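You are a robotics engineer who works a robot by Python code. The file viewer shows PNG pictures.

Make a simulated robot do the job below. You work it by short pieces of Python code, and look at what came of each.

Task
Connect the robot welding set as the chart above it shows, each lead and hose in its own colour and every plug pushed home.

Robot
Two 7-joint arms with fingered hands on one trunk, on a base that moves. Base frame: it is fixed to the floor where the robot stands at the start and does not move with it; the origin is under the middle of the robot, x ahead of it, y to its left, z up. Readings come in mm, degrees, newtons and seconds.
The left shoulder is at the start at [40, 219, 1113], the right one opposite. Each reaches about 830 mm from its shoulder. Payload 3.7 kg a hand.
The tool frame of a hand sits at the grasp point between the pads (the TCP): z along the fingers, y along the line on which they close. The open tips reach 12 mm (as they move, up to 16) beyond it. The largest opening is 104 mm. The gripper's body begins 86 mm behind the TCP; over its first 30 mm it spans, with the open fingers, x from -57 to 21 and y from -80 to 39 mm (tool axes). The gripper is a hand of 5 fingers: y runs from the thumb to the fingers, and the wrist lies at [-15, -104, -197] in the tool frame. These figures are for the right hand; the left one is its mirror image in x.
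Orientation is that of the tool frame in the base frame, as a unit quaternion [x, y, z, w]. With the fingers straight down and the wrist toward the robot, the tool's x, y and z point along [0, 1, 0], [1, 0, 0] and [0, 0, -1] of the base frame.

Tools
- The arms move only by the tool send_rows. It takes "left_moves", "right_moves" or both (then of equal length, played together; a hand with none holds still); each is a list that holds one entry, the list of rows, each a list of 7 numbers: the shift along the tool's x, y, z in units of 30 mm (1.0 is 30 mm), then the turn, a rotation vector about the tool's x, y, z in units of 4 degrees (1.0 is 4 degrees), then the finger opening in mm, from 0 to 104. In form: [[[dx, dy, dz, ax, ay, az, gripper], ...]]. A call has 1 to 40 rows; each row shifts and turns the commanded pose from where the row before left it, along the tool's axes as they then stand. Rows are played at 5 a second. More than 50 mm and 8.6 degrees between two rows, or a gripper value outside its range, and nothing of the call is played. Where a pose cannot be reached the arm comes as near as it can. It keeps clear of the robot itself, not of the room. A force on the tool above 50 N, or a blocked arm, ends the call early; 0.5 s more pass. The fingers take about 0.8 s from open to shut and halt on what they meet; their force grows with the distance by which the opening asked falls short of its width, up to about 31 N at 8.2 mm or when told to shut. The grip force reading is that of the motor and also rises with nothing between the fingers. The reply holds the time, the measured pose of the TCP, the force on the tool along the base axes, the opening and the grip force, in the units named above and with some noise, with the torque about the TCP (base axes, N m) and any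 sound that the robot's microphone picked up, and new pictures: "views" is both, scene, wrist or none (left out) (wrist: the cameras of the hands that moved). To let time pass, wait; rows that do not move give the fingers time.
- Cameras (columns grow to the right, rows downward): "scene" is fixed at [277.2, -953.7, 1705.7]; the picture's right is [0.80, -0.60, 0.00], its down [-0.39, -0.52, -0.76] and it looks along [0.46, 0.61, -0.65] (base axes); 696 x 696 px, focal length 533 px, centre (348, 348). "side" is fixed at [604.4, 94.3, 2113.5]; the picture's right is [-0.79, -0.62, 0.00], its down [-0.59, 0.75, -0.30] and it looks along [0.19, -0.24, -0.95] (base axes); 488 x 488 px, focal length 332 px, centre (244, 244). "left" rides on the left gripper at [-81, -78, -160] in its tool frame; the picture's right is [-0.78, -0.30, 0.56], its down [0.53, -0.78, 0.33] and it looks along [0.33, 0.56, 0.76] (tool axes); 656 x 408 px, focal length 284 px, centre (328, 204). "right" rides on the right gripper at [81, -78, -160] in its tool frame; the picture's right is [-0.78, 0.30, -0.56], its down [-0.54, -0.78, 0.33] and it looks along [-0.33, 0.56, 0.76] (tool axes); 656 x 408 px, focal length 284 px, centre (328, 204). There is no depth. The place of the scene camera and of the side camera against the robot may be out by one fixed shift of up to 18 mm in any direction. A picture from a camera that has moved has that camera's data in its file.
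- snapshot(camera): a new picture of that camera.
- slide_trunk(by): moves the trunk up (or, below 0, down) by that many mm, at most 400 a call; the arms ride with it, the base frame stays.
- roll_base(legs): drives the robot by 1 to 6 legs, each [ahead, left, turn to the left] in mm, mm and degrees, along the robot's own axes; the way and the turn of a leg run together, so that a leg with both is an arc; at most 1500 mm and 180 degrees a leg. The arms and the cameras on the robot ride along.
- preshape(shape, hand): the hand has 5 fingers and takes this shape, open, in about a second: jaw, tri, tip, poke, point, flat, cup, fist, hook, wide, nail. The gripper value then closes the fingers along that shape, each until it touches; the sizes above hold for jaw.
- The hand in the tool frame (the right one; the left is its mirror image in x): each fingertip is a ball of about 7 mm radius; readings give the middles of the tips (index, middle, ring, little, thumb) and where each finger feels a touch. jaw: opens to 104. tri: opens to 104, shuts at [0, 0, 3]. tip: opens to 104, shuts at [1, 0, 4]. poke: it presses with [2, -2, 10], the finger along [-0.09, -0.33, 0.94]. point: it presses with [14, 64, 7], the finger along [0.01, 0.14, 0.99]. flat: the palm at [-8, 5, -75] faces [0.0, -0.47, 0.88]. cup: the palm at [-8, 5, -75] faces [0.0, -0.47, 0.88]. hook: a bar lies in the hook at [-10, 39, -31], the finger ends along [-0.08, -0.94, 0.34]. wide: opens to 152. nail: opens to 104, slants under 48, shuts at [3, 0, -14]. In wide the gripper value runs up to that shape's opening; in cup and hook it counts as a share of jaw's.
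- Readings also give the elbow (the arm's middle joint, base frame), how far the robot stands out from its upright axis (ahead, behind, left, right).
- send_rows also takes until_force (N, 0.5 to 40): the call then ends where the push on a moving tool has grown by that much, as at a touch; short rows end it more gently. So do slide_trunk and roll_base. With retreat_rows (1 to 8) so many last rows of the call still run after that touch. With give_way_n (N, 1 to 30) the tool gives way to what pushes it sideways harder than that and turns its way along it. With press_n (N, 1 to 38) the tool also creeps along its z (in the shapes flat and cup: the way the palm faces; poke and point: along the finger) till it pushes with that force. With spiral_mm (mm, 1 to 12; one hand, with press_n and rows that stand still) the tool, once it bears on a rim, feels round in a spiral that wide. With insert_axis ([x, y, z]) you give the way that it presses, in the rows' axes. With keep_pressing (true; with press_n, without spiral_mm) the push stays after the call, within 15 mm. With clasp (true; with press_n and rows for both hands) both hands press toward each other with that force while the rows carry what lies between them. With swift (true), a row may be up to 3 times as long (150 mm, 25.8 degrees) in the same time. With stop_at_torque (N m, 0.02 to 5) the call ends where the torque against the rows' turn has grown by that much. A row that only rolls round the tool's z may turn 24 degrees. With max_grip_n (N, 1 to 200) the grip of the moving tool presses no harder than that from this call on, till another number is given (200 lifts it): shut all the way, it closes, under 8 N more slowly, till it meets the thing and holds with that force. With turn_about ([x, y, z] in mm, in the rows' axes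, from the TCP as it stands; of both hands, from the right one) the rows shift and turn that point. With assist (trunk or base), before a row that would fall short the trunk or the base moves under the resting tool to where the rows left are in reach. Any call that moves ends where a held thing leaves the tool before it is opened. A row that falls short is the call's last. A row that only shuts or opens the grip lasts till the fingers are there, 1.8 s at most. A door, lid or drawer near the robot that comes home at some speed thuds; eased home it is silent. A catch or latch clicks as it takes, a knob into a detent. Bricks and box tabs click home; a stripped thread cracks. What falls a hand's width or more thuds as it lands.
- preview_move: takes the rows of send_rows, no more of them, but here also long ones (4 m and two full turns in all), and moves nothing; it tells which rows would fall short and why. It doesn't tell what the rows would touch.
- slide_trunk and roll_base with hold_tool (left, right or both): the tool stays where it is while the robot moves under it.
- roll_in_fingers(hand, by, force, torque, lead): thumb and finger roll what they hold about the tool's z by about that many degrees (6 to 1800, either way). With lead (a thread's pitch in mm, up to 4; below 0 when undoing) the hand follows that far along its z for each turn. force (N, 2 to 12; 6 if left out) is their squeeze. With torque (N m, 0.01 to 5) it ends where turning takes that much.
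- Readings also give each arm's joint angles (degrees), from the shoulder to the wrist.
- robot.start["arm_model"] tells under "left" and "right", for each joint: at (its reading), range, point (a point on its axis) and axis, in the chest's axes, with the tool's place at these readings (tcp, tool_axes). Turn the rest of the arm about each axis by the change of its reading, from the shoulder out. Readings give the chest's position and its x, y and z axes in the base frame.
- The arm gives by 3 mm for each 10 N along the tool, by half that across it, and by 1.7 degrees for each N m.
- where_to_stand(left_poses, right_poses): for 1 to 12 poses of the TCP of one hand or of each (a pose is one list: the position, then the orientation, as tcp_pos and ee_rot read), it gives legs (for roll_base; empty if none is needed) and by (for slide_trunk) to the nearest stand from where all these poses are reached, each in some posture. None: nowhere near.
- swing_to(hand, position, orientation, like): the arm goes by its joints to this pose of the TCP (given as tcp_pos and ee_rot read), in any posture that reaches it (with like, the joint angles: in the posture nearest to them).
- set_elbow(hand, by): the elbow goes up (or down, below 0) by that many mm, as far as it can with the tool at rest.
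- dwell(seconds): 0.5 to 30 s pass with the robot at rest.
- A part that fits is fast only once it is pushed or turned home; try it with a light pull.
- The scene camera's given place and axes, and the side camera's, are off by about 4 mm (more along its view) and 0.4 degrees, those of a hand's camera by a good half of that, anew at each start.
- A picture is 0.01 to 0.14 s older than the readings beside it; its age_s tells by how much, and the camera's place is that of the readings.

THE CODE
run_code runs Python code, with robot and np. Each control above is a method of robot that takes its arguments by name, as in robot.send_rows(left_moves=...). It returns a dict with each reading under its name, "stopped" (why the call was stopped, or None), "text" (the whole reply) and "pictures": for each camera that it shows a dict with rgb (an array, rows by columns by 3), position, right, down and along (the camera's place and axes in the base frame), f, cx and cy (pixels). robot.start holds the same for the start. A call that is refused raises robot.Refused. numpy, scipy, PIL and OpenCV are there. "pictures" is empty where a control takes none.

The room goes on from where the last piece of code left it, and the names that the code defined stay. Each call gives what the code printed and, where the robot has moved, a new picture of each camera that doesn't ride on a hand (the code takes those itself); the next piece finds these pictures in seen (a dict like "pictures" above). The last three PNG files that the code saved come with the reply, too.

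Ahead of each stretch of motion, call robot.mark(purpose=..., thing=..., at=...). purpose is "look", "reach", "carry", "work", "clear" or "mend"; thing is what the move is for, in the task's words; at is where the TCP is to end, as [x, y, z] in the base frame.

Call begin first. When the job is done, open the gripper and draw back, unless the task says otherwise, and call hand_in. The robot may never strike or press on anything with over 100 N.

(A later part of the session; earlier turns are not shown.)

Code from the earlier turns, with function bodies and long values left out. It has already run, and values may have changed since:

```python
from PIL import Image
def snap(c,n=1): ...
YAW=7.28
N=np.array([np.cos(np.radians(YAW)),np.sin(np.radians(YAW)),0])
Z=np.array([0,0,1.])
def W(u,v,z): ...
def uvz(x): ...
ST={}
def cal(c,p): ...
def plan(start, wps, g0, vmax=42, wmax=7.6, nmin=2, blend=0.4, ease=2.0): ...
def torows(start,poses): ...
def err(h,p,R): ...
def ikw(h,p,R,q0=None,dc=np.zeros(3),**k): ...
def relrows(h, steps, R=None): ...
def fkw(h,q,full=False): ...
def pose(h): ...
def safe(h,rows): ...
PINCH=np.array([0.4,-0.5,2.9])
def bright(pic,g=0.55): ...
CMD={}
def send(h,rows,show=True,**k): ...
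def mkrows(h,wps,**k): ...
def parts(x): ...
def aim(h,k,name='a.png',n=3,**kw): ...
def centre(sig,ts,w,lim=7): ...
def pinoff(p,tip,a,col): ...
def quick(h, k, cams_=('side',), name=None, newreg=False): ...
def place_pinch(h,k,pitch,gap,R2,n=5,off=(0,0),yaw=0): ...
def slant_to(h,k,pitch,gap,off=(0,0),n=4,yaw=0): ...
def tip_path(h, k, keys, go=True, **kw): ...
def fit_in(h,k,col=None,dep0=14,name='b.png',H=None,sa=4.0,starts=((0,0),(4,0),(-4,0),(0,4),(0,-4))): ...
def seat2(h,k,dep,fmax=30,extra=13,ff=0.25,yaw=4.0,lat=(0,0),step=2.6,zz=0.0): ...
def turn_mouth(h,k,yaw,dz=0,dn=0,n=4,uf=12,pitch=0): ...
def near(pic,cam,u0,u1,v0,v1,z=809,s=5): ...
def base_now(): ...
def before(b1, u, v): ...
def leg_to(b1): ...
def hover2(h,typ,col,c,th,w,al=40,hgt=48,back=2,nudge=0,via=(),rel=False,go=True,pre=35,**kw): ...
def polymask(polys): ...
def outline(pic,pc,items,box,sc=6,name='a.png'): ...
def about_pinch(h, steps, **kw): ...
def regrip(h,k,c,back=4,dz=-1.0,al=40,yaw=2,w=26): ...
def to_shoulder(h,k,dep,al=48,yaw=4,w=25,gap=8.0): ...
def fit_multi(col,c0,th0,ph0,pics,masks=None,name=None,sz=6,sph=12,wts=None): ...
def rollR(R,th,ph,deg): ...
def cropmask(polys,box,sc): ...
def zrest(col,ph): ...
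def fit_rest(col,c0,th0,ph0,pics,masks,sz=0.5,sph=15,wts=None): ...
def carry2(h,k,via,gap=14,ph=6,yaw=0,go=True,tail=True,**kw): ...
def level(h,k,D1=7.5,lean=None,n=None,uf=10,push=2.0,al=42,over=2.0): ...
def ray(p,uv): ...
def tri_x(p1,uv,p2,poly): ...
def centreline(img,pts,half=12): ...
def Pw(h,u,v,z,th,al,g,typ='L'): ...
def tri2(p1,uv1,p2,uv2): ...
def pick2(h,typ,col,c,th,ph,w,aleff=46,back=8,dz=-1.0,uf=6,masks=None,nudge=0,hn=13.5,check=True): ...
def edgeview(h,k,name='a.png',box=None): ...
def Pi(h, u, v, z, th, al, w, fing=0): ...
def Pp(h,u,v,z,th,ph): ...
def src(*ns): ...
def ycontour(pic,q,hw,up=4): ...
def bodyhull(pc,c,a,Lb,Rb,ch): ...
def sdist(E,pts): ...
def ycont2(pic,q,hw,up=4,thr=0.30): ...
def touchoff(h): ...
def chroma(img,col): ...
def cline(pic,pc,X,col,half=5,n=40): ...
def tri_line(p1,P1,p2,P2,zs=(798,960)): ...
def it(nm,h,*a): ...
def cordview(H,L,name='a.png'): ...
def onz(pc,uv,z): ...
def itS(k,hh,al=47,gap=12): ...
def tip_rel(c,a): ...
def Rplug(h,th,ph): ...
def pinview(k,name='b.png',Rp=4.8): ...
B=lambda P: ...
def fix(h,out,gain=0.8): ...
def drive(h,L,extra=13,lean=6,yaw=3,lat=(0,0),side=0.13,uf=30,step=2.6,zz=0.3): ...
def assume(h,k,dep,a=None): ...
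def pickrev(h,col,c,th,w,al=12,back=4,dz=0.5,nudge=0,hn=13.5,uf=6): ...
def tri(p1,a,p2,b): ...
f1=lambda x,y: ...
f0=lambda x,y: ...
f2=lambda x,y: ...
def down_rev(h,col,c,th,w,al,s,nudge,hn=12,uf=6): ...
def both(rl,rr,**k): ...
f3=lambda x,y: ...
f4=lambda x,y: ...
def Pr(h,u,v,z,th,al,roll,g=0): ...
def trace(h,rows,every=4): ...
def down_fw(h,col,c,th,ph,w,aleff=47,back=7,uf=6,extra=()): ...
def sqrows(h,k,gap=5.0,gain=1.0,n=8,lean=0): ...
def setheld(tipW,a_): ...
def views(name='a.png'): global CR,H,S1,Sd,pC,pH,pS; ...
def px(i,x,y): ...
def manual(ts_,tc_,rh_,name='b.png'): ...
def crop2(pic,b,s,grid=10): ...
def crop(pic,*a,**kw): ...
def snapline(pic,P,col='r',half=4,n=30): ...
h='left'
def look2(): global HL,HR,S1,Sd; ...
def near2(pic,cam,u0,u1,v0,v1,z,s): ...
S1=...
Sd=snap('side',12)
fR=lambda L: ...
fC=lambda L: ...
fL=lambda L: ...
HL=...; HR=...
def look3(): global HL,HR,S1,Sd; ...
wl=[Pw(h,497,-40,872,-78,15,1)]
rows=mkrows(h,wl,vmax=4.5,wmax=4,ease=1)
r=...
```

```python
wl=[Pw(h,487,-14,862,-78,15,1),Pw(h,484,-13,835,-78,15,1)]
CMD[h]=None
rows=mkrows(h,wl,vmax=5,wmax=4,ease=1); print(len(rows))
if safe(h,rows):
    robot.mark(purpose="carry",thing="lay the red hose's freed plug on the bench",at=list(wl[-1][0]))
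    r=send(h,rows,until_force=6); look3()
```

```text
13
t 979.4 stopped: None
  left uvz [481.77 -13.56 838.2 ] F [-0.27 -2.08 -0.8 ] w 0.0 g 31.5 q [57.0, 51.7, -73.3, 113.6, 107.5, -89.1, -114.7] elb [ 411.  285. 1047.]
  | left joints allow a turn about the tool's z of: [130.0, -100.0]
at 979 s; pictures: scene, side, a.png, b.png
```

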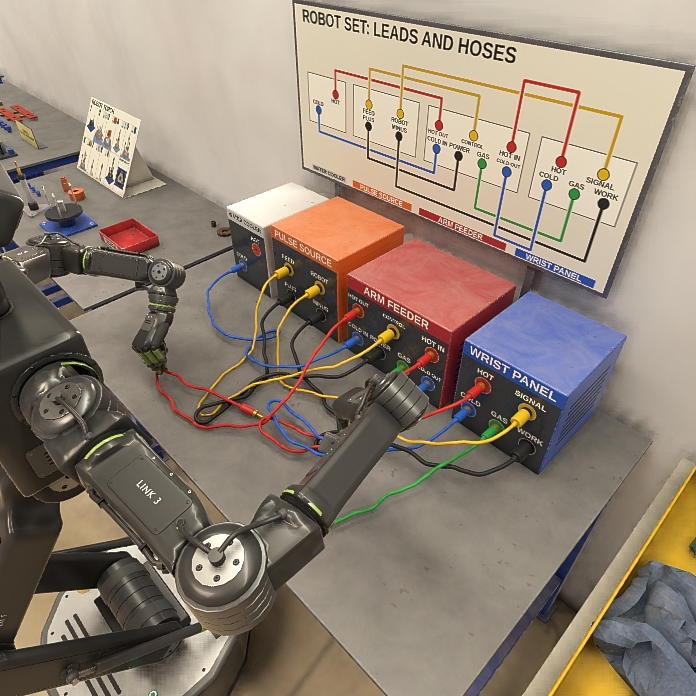

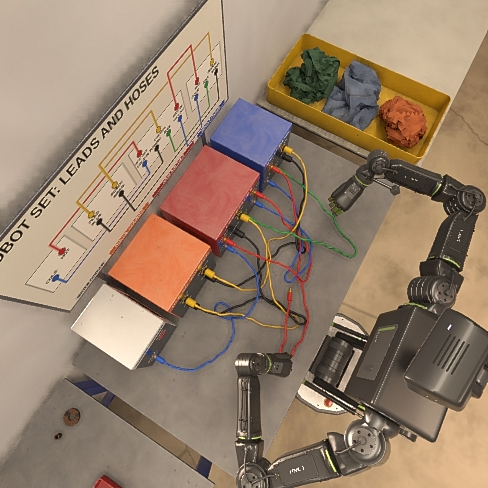

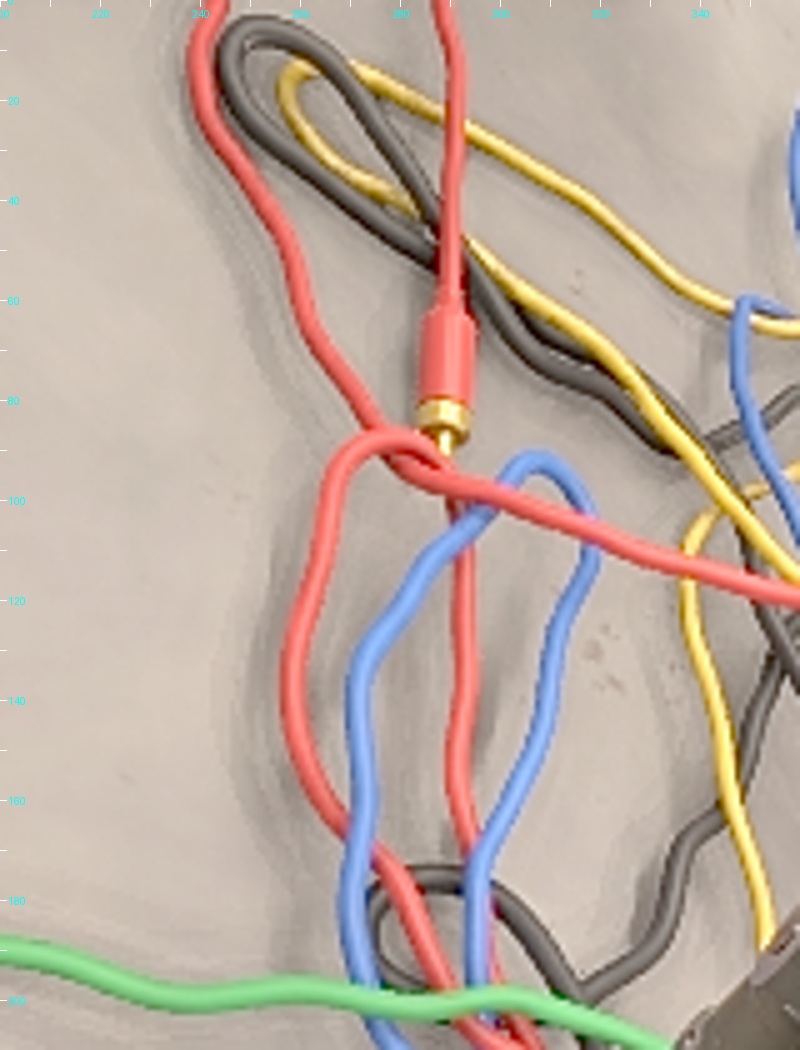

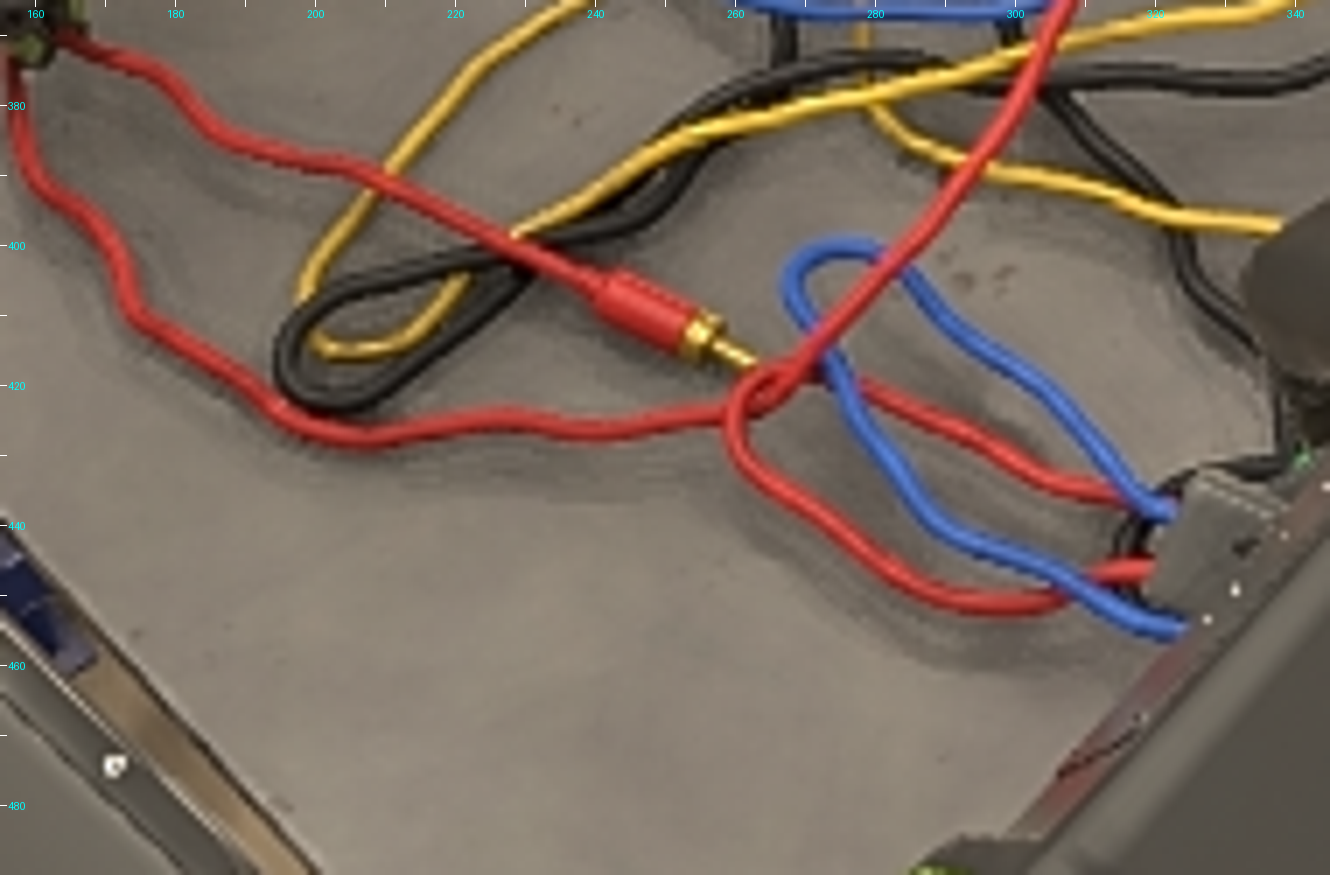

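```python
pR,pC,pS=cal('right',HR),cal('scene',S1),cal('side',Sd)
c,th,ph,cost=fit_multi('r',W(535,-247,835),YAW-80,-10,[pR,pC,pS],name='a.png',sz=30,sph=30)
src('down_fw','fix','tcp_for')
print(PINCH)
q=np.array(ST['left_joint angles'])
for P_ in [(500,-80,900,-78,25),(535,-240,890,-78,40),(535,-240,835,-78,40),(540,-200,950,-60,45),(620,-30,960,-25,47),(700,100,960,0,47),(815,113,946,0,47),(843,113,946,-3,50)]:
    p_,R_,_=Pw('left',*P_,0); q,e=ikw('left',p_,R_,q0=q,it=60); print(P_,q.round(),round(e,1),uvz(fkw('left',q)[2][3]).round(),'cam',uvz(p_+R_@np.array([-81,-78,-160])).round())
```

```text
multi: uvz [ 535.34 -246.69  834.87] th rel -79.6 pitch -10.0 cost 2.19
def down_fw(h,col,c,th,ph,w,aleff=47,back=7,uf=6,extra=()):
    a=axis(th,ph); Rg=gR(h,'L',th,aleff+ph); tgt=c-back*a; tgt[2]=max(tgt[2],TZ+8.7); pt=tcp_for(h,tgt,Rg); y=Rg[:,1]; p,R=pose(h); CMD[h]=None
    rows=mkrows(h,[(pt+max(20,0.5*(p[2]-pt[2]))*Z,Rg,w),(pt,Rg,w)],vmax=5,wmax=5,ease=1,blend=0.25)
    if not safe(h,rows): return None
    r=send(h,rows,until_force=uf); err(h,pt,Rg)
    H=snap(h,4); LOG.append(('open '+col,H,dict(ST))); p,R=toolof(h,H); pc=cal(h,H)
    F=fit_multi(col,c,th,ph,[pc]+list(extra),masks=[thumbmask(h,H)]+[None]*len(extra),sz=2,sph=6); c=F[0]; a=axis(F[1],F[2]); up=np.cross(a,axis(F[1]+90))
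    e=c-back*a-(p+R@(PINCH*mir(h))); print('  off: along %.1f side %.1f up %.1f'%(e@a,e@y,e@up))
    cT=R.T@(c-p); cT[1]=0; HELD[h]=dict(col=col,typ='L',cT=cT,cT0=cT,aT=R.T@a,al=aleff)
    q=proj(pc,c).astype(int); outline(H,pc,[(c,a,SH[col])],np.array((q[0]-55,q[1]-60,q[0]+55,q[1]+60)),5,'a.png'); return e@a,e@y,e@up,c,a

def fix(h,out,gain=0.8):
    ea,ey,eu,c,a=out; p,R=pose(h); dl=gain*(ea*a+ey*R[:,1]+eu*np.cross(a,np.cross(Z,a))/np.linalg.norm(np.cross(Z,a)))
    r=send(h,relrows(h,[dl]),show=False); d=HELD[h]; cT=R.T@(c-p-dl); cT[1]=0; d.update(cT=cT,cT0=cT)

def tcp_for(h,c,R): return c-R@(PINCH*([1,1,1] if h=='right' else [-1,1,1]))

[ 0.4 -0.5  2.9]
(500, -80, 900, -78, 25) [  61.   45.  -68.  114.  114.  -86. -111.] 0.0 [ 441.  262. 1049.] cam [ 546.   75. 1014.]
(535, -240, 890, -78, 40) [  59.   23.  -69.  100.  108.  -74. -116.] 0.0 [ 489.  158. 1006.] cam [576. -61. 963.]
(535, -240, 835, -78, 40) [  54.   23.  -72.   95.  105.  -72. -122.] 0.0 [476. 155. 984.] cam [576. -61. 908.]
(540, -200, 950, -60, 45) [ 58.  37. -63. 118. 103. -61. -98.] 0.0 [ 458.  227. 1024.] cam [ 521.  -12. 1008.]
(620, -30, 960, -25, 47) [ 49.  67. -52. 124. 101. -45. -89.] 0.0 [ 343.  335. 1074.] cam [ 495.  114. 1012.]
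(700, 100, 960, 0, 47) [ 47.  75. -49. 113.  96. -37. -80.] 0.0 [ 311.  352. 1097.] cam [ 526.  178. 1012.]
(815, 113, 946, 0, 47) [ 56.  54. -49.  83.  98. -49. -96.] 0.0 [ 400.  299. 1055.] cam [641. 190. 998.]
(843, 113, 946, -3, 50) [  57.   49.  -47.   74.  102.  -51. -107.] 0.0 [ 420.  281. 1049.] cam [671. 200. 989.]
at 979 s; pictures: a.png
```

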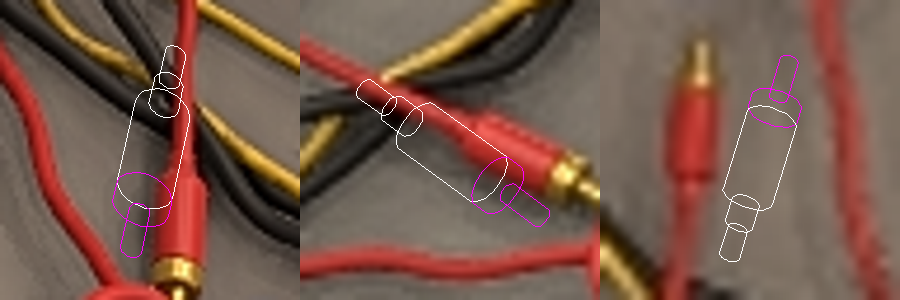

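```python
best=None
for z0 in (815,825,835,845):
    X=onz(pR,np.array((289.4,71.)),z0); F=fit_multi('r',W(*X),YAW-66,-8,[pR,pC,pS],sz=30,sph=30)
    if best is None or F[3]<best[3]: best=F
c,th,ph,cost=fit_multi('r',best[0],best[1],best[2],[pR,pC,pS],name='a.png',sz=30,sph=30)
```

```text
multi: uvz [ 557.28 -240.01  815.42] th rel -70.9 pitch -6.9 cost 2.48
  multi: uvz [ 555.74 -251.08  821.95] th rel -66.5 pitch -15.4 cost 2.16
  multi: uvz [ 552.71 -261.44  830.71] th rel -70.1 pitch -9.7 cost 2.41
  multi: uvz [ 547.59 -276.86  844.8 ] th rel -66.7 pitch -8.8 cost 2.74
  multi: uvz [ 555.74 -251.08  821.95] th rel -66.5 pitch -15.4 cost 2.16
at 979 s; pictures: a.png
```

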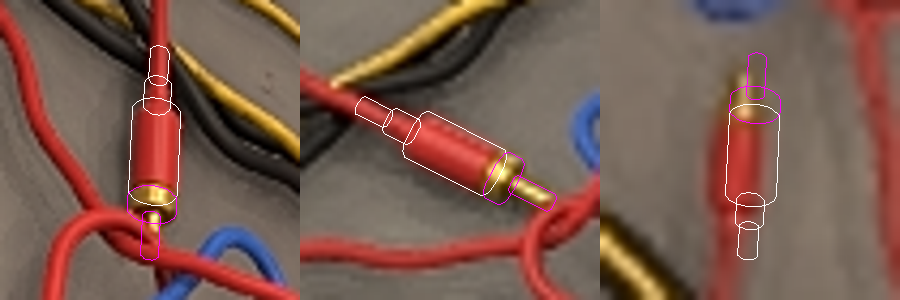

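```python
CMD[h]=None; st=pose(h)
wa=[Pw(h,483,-22,832,-78,15,1),Pw(h,484,-25,832,-78,15,17)]
wb=[Pw(h,486,-30,885,-77,17,20),Pw(h,515,-120,920,-72,25,28)]
ps=[wa[0],wa[1],wa[1]]+plan(wa[1][:2],wb,17,vmax=22,wmax=5,ease=1.5)
rows=torows(st,ps); print(len(rows))
if safe(h,rows):
    robot.mark(purpose="clear",thing="red hose",at=list(wb[0][0]))
    r=send(h,rows)
    HR=snap('right',6); HL=snap('left',4); S1=snap('scene',8); Sd=snap('side',8)
    Image.fromarray(np.hstack([HL['rgb'],HR['rgb']])).save('a.png'); Image.fromarray(crop2(S1,(135,345,345,490),6)).save('b.png')
```

```text
12
t 982.3 stopped: None
  left uvz [ 512.18 -118.76  921.6 ] F [ 0.25 -0.43  0.2 ] w 26.1 g 0.1 q [65.0, 40.2, -68.5, 113.2, 113.4, -82.0, -101.5] elb [ 460.  241. 1054.]
  | left joints allow a turn about the tool's z of: [150.0, -110.0]
at 982 s; pictures: scene, side, a.png, b.png
```

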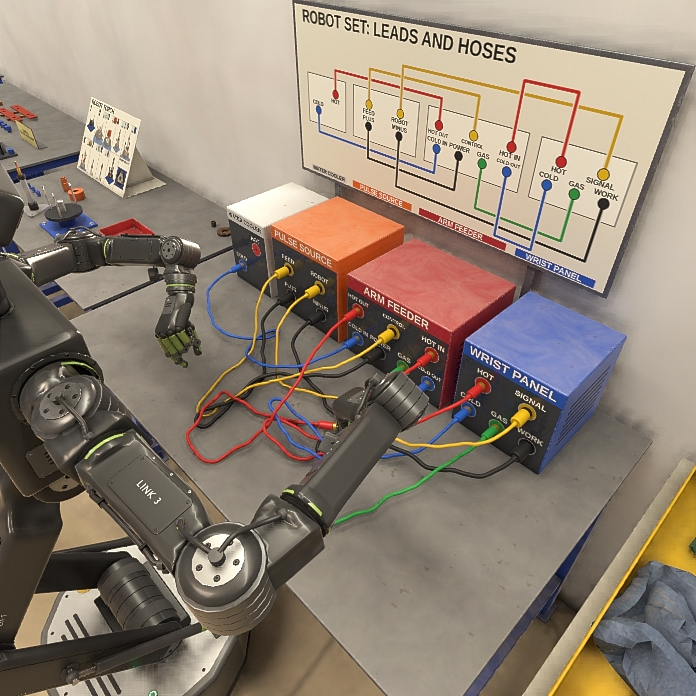

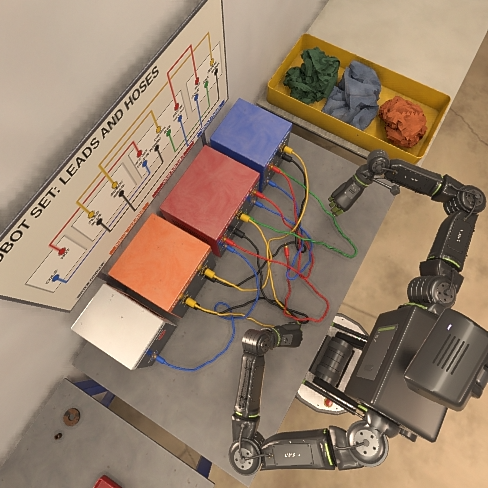

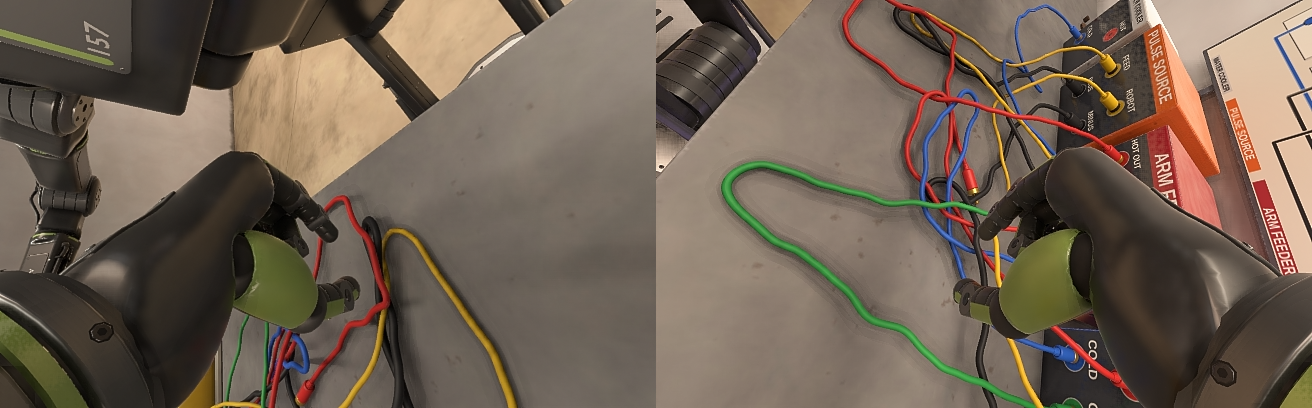

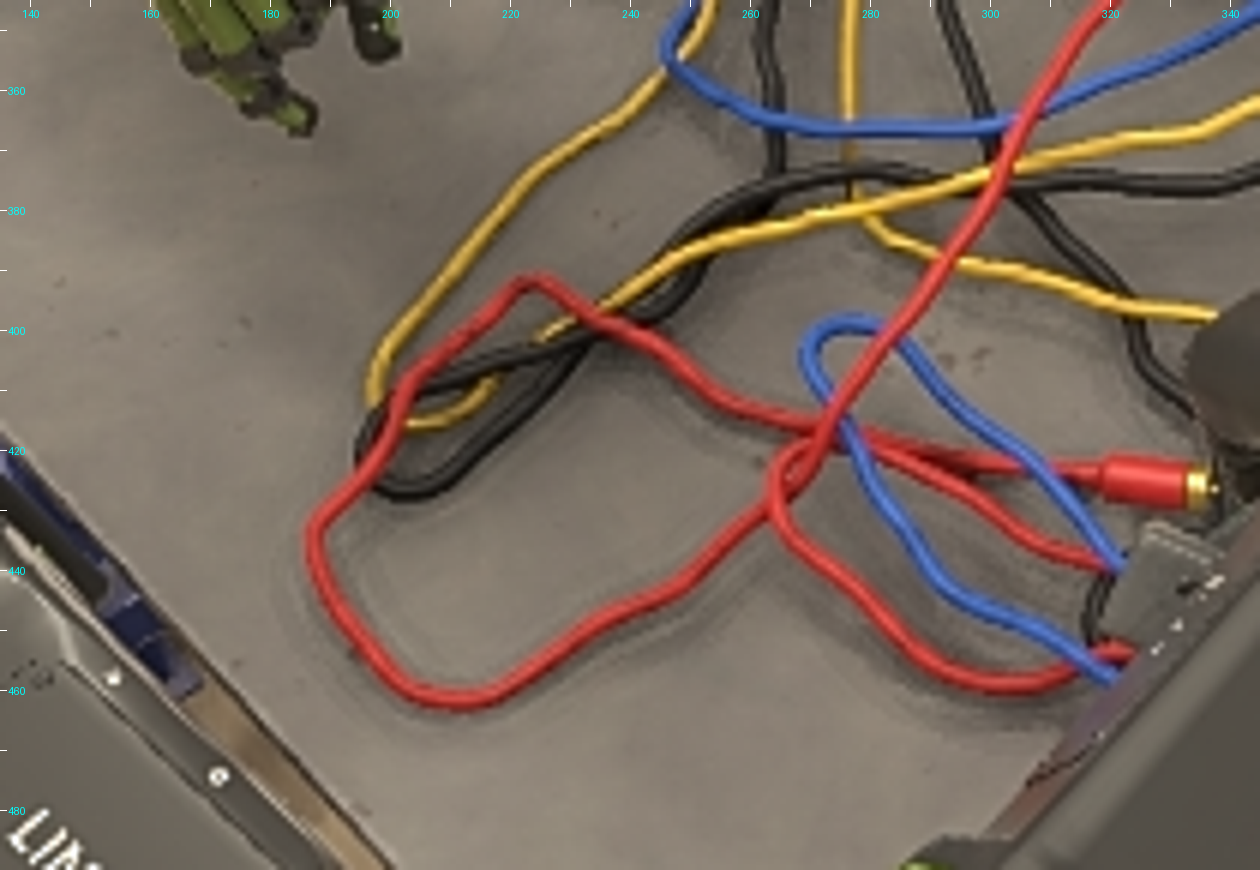

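```python
HL=snap('left',8)
pR,pL,pC,pS=cal('right',HR),cal('left',HL),cal('scene',S1),cal('side',Sd)
Image.fromarray(np.hstack([crop2(bright(HL),(260,268,400,408),5),crop2(bright(HR),(255,5,375,215),10/3)])).save('a.png')
Image.fromarray(near2(Sd,'side',390,720,-480,-60,815,3)).save('b.png')
```

```text
at 982 s; pictures: a.png, b.png
```

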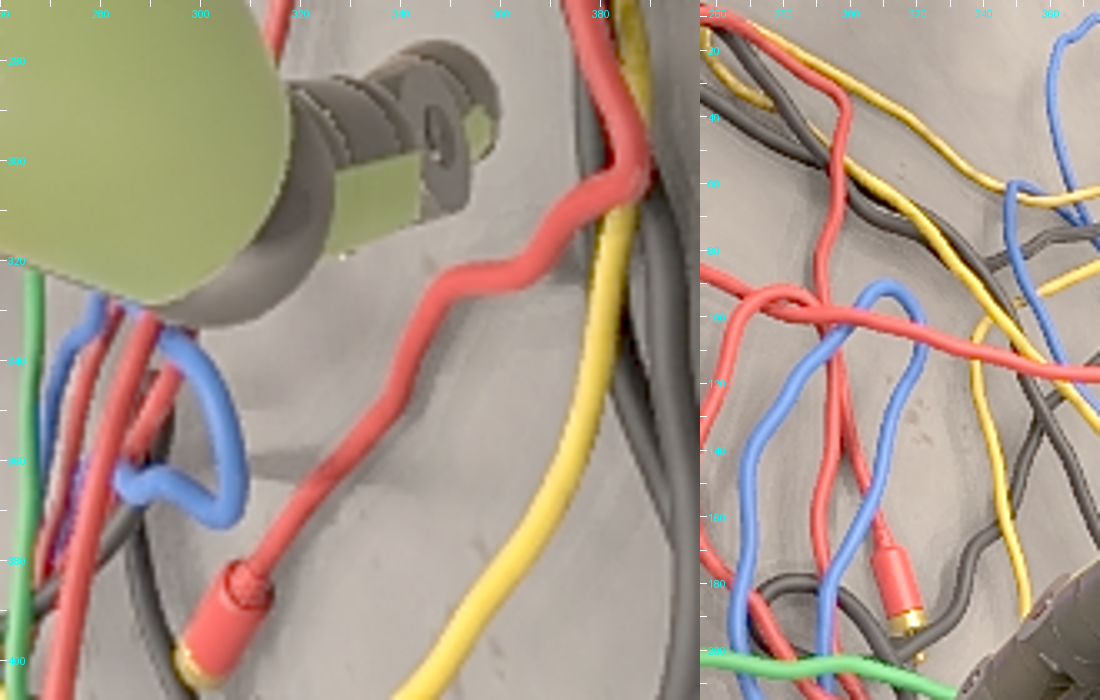

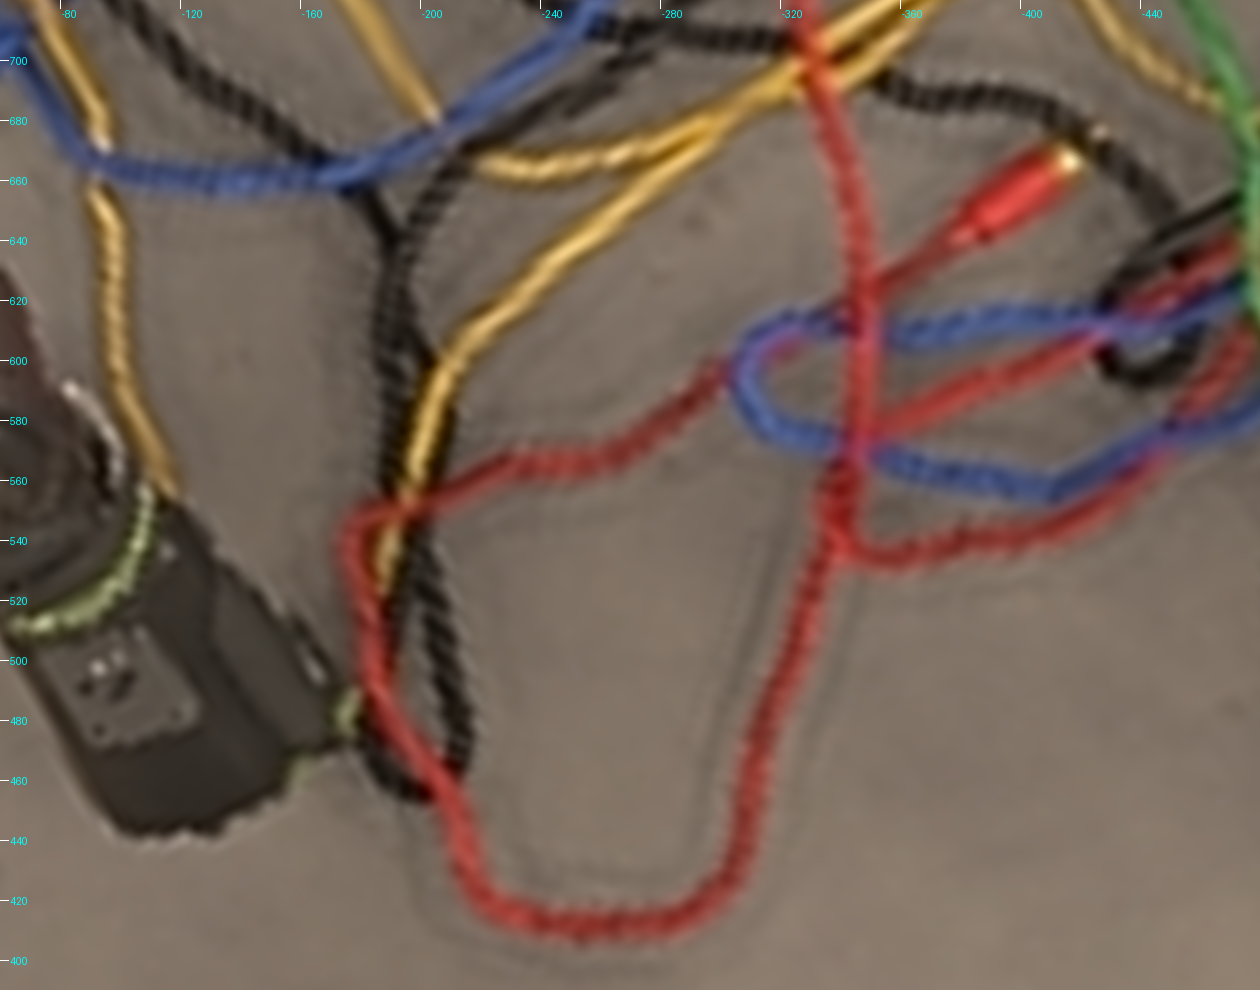

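```python
fL=lambda L:[(260+x/5,268+y/5) for x,y in L]; fR=lambda L:[(255+(x-700)*0.3,5+y*0.3) for x,y in L]; fC=lambda L:[(135+x/6,345+y/6) for x,y in L]
UL=snapline(HL,fL([(600,192),(555,225),(520,268),(460,281),(425,320),(400,390),(360,442),(300,505),(262,560)]),half=4,n=45)
UR=snapline(HR,fR([(843,115),(838,160),(836,210),(824,255),(823,290)]),half=2.5)
UC=snapline(S1,fC([(560,295),(600,320),(660,346),(705,390),(750,411),(800,420)]),half=2.5)
np.set_printoptions(precision=1,suppress=True)
print(tri_line(pL,UL[:34:2],pR,UR)); print(tri_line(pL,UL[:34:2],pC,UC))
np.set_printoptions(precision=2,suppress=True)
q=np.array(ST['left_joint angles'])
for P_ in [(566,-250,815,-75,15),(520,-90,850,-70,15),(500,-40,960,-40,15),(520,10,1000,-5,15),(480,0,900,5,15),(450,-10,825,10,15),(450,-10,825,10,0),(450,-10,825,-10,10),(600,30,820,10,48),(590,80,820,30,48)]:
    p_,R_,_=Pw('left',*P_,0); q,e=ikw('left',p_,R_,q0=q,it=60); print(P_,q.round(),round(e,1),uvz(fkw('left',q)[2][3]).round(),'cam',uvz(p_+R_@np.array([-81,-78,-160])).round())
```

```text
[[ 550.6 -186.5  828.3    0. ]
 [ 552.2 -194.9  826.9    0. ]
 [ 554.7 -202.5  825.9    0.1]
 [ 558.6 -211.1  823.4    0. ]
 [ 562.5 -219.   821.5    0. ]
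 [ 565.4 -228.5  819.4    0. ]
 [ 566.5 -241.3  816.1    0. ]
 [ 566.6 -251.3  815.6    0. ]
 [ 568.2 -261.   815.3    0. ]
 [ 572.7 -270.6  813.7    0.1]
 [ 577.3 -274.1  815.6    2.5]
 [ 581.7 -275.7  818.6    5.8]
 [ 586.1 -276.3  821.3    9.1]
 [ 590.4 -277.   823.7   12.2]
 [ 594.  -278.6  826.9   15.1]
 [ 597.2 -280.5  830.7   17.9]
 [ 600.6 -282.6  834.2   20.8]]
[[ 550.6 -187.1  827.7    0. ]
 [ 552.2 -195.8  826.1    0. ]
 [ 554.7 -203.5  825.     0. ]
 [ 558.7 -212.4  822.3    0. ]
 [ 562.7 -220.6  820.2    0.1]
 [ 565.5 -230.2  818.     0. ]
 [ 566.6 -242.   815.6    0. ]
 [ 566.6 -251.3  815.6    0. ]
 [ 568.3 -262.1  814.5    0. ]
 [ 572.7 -271.4  813.1    0. ]
 [ 577.9 -279.9  811.5    0.1]
 [ 583.1 -287.5  810.4    0.1]
 [ 587.8 -288.6  812.9    2.4]
 [ 592.2 -289.6  815.3    4.8]
 [ 596.  -291.   818.8    7. ]
 [ 599.3 -293.2  822.6    9.2]
 [ 602.7 -294.8  826.7   11.5]]
(566, -250, 815, -75, 15) [  65.    7.  -80.   75.  103.  -84. -107.] 0.0 [ 519.   71. 1024.] cam [ 610. -114.  951.]
(520, -90, 850, -70, 15) [  63.   39.  -76.  107.  108.  -84. -102.] 0.0 [ 461.  236. 1042.] cam [552.  49. 986.]
(500, -40, 960, -40, 15) [ 69.  60. -65. 127. 114. -74. -72.] 0.0 [ 397.  314. 1100.] cam [ 458.   97. 1096.]
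(520, 10, 1000, -5, 15) [ 73.  75. -61. 135. 107. -64. -43.] 0.0 [ 327.  352. 1135.] cam [ 407.   98. 1136.]
(480, 0, 900, 5, 15) [ 64.  79. -79. 142.  82. -46. -30.] 13.3 [ 303.  357. 1125.] cam [ 354.   67. 1036.]
(450, -10, 825, 10, 15) [ 58.  77. -96. 142.  50. -34. -11.] 16.5 [ 308.  353. 1104.] cam [318.  45. 961.]
(450, -10, 825, 10, 0) [ 65.  74. -96. 138.  73. -40. -18.] 0.0 [ 325.  349. 1108.] cam [357.  52. 988.]
(450, -10, 825, -10, 10) [ 66.  74. -98. 138.  81. -40. -46.] 0.0 [ 327.  349. 1110.] cam [357.  85. 971.]
(600, 30, 820, 10, 48) [ 41.  72. -82. 130.  -3. -29.   7.] 0.0 [ 308.  346. 1070.] cam [414.  76. 869.]
(590, 80, 820, 30, 48) [ 31.  73. -75. 135. -13. -48.  22.] 0.0 [ 292.  347. 1063.] cam [400.  60. 869.]
at 982 s; pictures: none, as the robot has not moved
```

```python
CMD[h]=None
wl=[Pw(h,562,-245,880,-80,16,19),Pw(h,566.7,-253,845,-82,15,18)]
rows=mkrows(h,wl,vmax=26,wmax=5,ease=1.5)
st=(wl[-1][0],wl[-1][1]); tgt=Pw(h,566.7,-253,815.0,-82,15,18)
rows2=torows(st,plan(st,[tgt],18,vmax=6,ease=1))
if safe(h,rows+rows2):
    robot.mark(purpose="mend",thing="red hose that sprang back: take it again near its plug",at=list(tgt[0]))
    r=send(h,rows,show=False); r=send(h,rows2,until_force=4); err(h,tgt[0],tgt[1])
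    p,R=pose(h); print([uvz(p+R@np.array(ST['left_fingertips'][i])) for i in (0,4)])
    HR=snap('right',4); HL=snap('left',4)
    Image.fromarray(np.hstack([crop2(bright(HR),(230,0,370,140),5),crop2(bright(HL),(265,185,405,325),5)])).save('a.png')
```

```text
t 986.2 stopped: None
  left uvz [ 567.91 -253.1   816.2 ] F [ 0.58 -0.98  0.9 ] w 17.1 g 0.0 q [65.6, 4.8, -80.2, 70.7, 104.1, -88.2, -114.1] elb [ 518.   57. 1024.]
  | left joints allow a turn about the tool's z of: [90.0, -200.0]
  err uvz [ 2.76 -0.23 -1.7 ] rot [-0.13 -0.02  0.01]
[array([ 552.53, -257.07,  812.96]), array([ 587.23, -251.74,  813.05])]
at 986 s; pictures: scene, side, a.png
```

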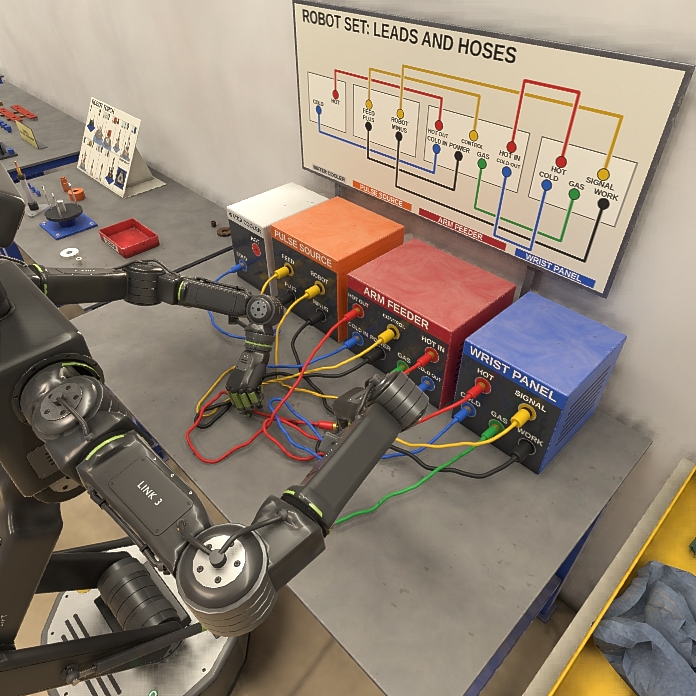

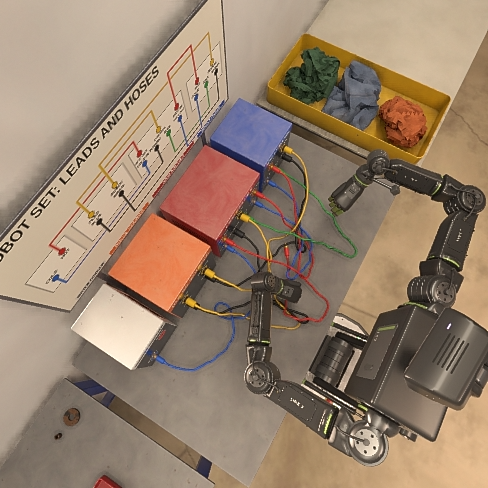

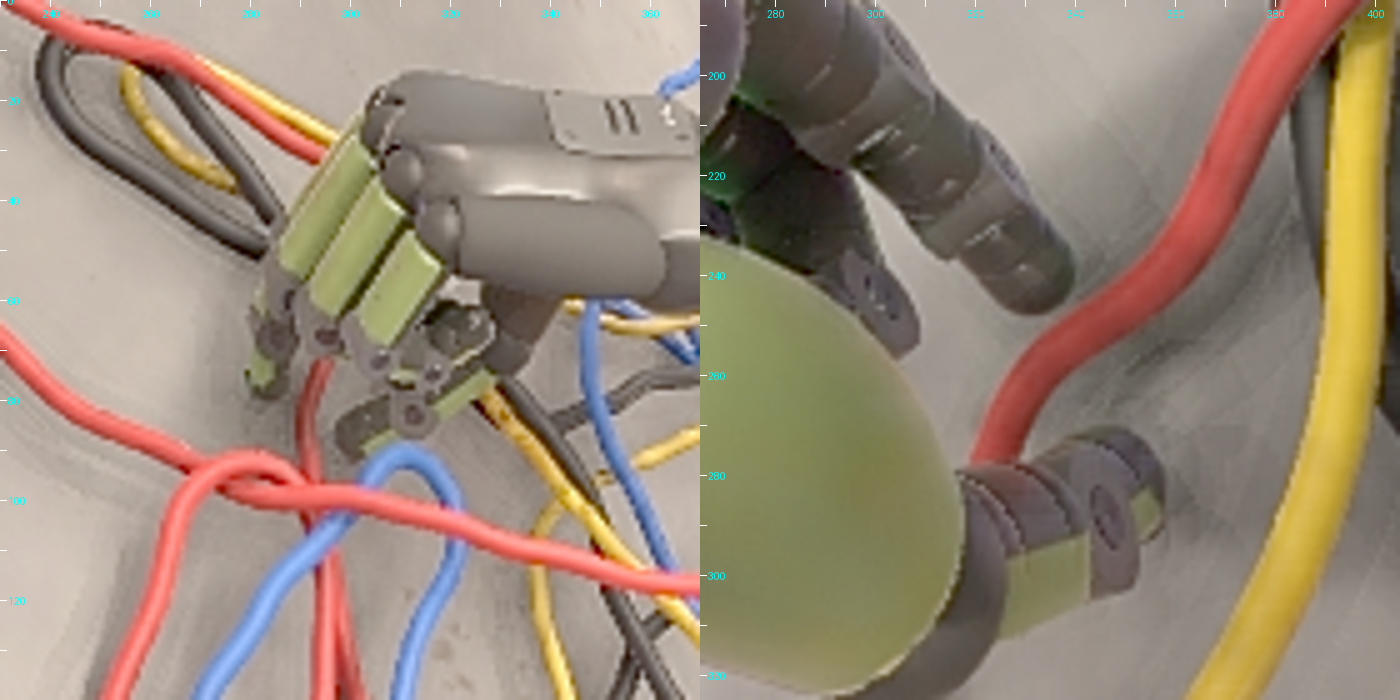

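```python
rows=relrows(h,[-2.5*N+1.0*Z]); rows[0][6]=13.0
r=send(h,rows+[[0,0,0,0,0,0,1.0]]*2,show=False); print(r['left_gripper_width'],r['left_grasp_force'])
CMD[h]=None
wl=[Pw(h,558,-222,852,-78,15,1),Pw(h,522,-105,885,-66,15,1),Pw(h,505,-75,935,-58,15,1)]
rows=mkrows(h,wl,vmax=9,wmax=4,ease=1); print(len(rows))
if r['left_grasp_force']>25 and safe(h,rows):
    robot.mark(purpose="mend",thing="draw the red plug back out into the open",at=list(wl[-1][0]))
    r=send(h,rows,until_force=5)
    HR=snap('right',4); HL=snap('left',4); S1=snap('scene',6)
    Image.fromarray(np.hstack([HL['rgb'],HR['rgb']])).save('a.png'); Image.fromarray(crop2(S1,(135,315,345,490),6)).save('b.png')
```

```text
0.0 13.6
28
at 987 s; pictures: scene, side
```

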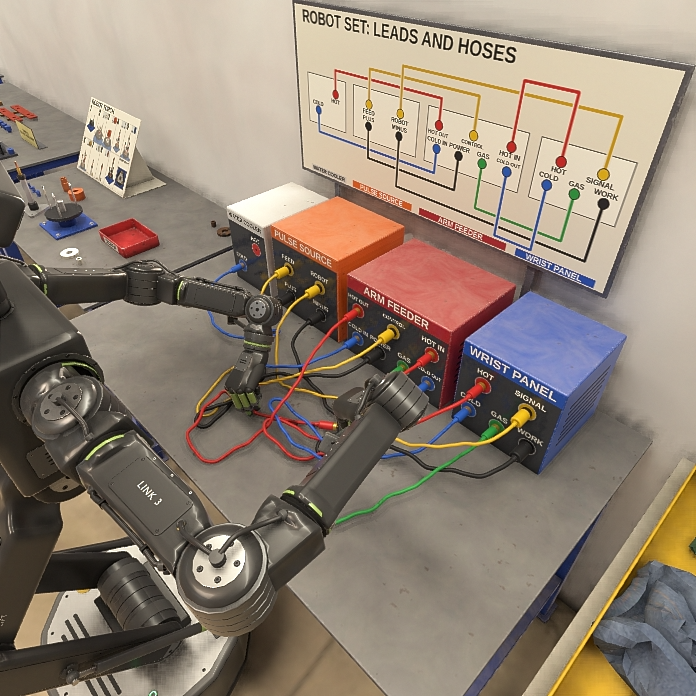

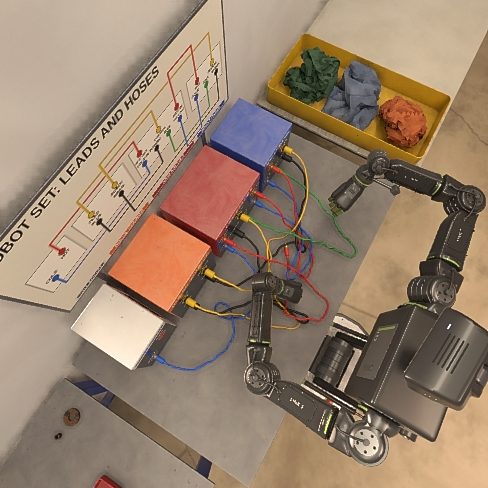

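```python
print(r['text'][:900]); print(np.round(ST['left_fingertips'][0],1),np.round(ST['left_fingertips'][4],1))
HR=snap('right',4); HL=snap('left',4)
Image.fromarray(np.hstack([crop2(bright(HR),(250,20,350,120),7),crop2(bright(HL),(290,205,390,305),7)])).save('a.png')
```

```text
time: 987.5
left_tcp_pos: [592.6, -179.5, 817.5]
left_ee_rot: [0.788, -0.602, 0.105, 0.08]
left_contact_force: [-0.4, 0.7, 0.7]
left_mean force: [-0.17, 0.24, -0.2]
left_ft_torque: [0.03, 0.01, 0.01]
left_gripper_width: 0.0
left_grasp_force: 13.6
left_shape: tip
left_fingertips: [[-0.5, 8.5, 5.1], [8.9, -4.2, -46.7], [25.3, -7.4, -55.2], [35.5, -7.9, -60.8], [0.0, -10.9, 4.4]]
left_joint angles: [65.5, 4.9, -80.1, 71.5, 104.0, -88.1, -113.5]
left_elbow: [508.9, 125.2, 1026.7]
right_tcp_pos: [633.1, -503.7, 987.8]
right_ee_rot: [0.023, 0.997, -0.001, 0.069]
right_contact_force: [-0.2, -0.1, 0.2]
right_mean force: [-0.21, 0.23, -0.15]
right_ft_torque: [-0.02, 0.01, -0.03]
right_gripper_width: 29.7
right_grasp_force: 0.0
right_shape: tip
right_fingertips: [[-0.2, 21.8, 4.0], [-7.7, -2.6, -48.1], [-25.6, -6.8, -55.7], [-35.8, -7.7, -62.2], [0.6, -22.9, 3.3]]
right_joint angles: [106.0, 91.2,
[-0.5  8.5  5.1] [  0.  -10.9   4.4]
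at 987 s; pictures: a.png
```

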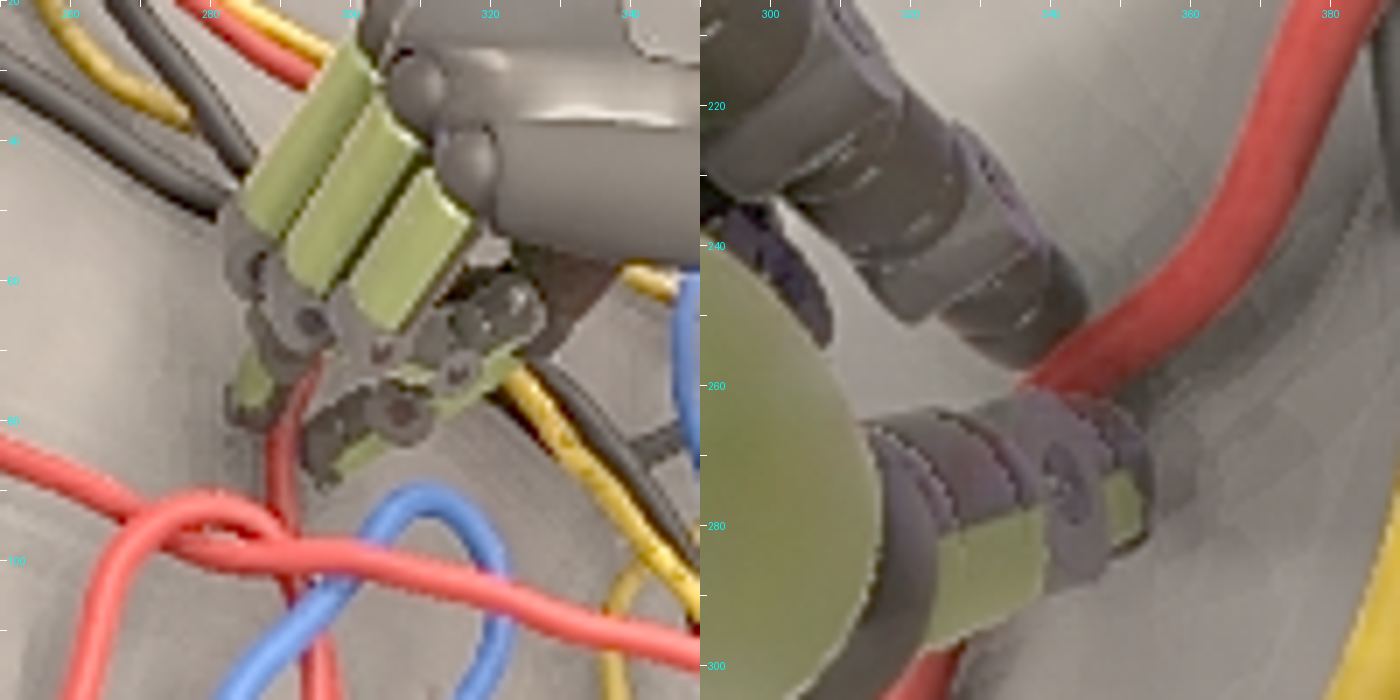

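```python
r=send(h,[[0,0,0,0,0,0,0.0]]*2,show=False); print(r['left_gripper_width'],r['left_grasp_force'],np.round(ST['left_fingertips'][0],1),np.round(ST['left_fingertips'][4],1))
CMD[h]=None
wl=[Pw(h,558,-222,852,-78,15,0),Pw(h,522,-105,885,-66,15,0),Pw(h,505,-75,935,-58,15,0)]
rows=mkrows(h,wl,vmax=9,wmax=4,ease=1); print(len(rows))
if r['left_grasp_force']>13 and safe(h,rows):
    robot.mark(purpose="mend",thing="draw the red plug back out into the open",at=list(wl[-1][0]))
    r=send(h,rows,until_force=5)
    HR=snap('right',4); HL=snap('left',4); S1=snap('scene',6)
    Image.fromarray(np.hstack([HL['rgb'],HR['rgb']])).save('a.png'); Image.fromarray(crop2(S1,(135,315,345,490),6)).save('b.png')
```

```text
0.0 31.3 [-1.2  6.6  5.6] [-0.1 -8.8  3.9]
28
t 998.2 stopped: None
  left uvz [504.36 -76.63 938.2 ] F [-0.16 -1.29 -0.8 ] w 0.0 g 31.3 q [68.7, 47.6, -68.9, 118.9, 114.5, -81.3, -84.6] elb [ 442.  272. 1078.]
  | left joints allow a turn about the tool's z of: [140.0, -80.0]
at 998 s; pictures: scene, side, a.png, b.png
```

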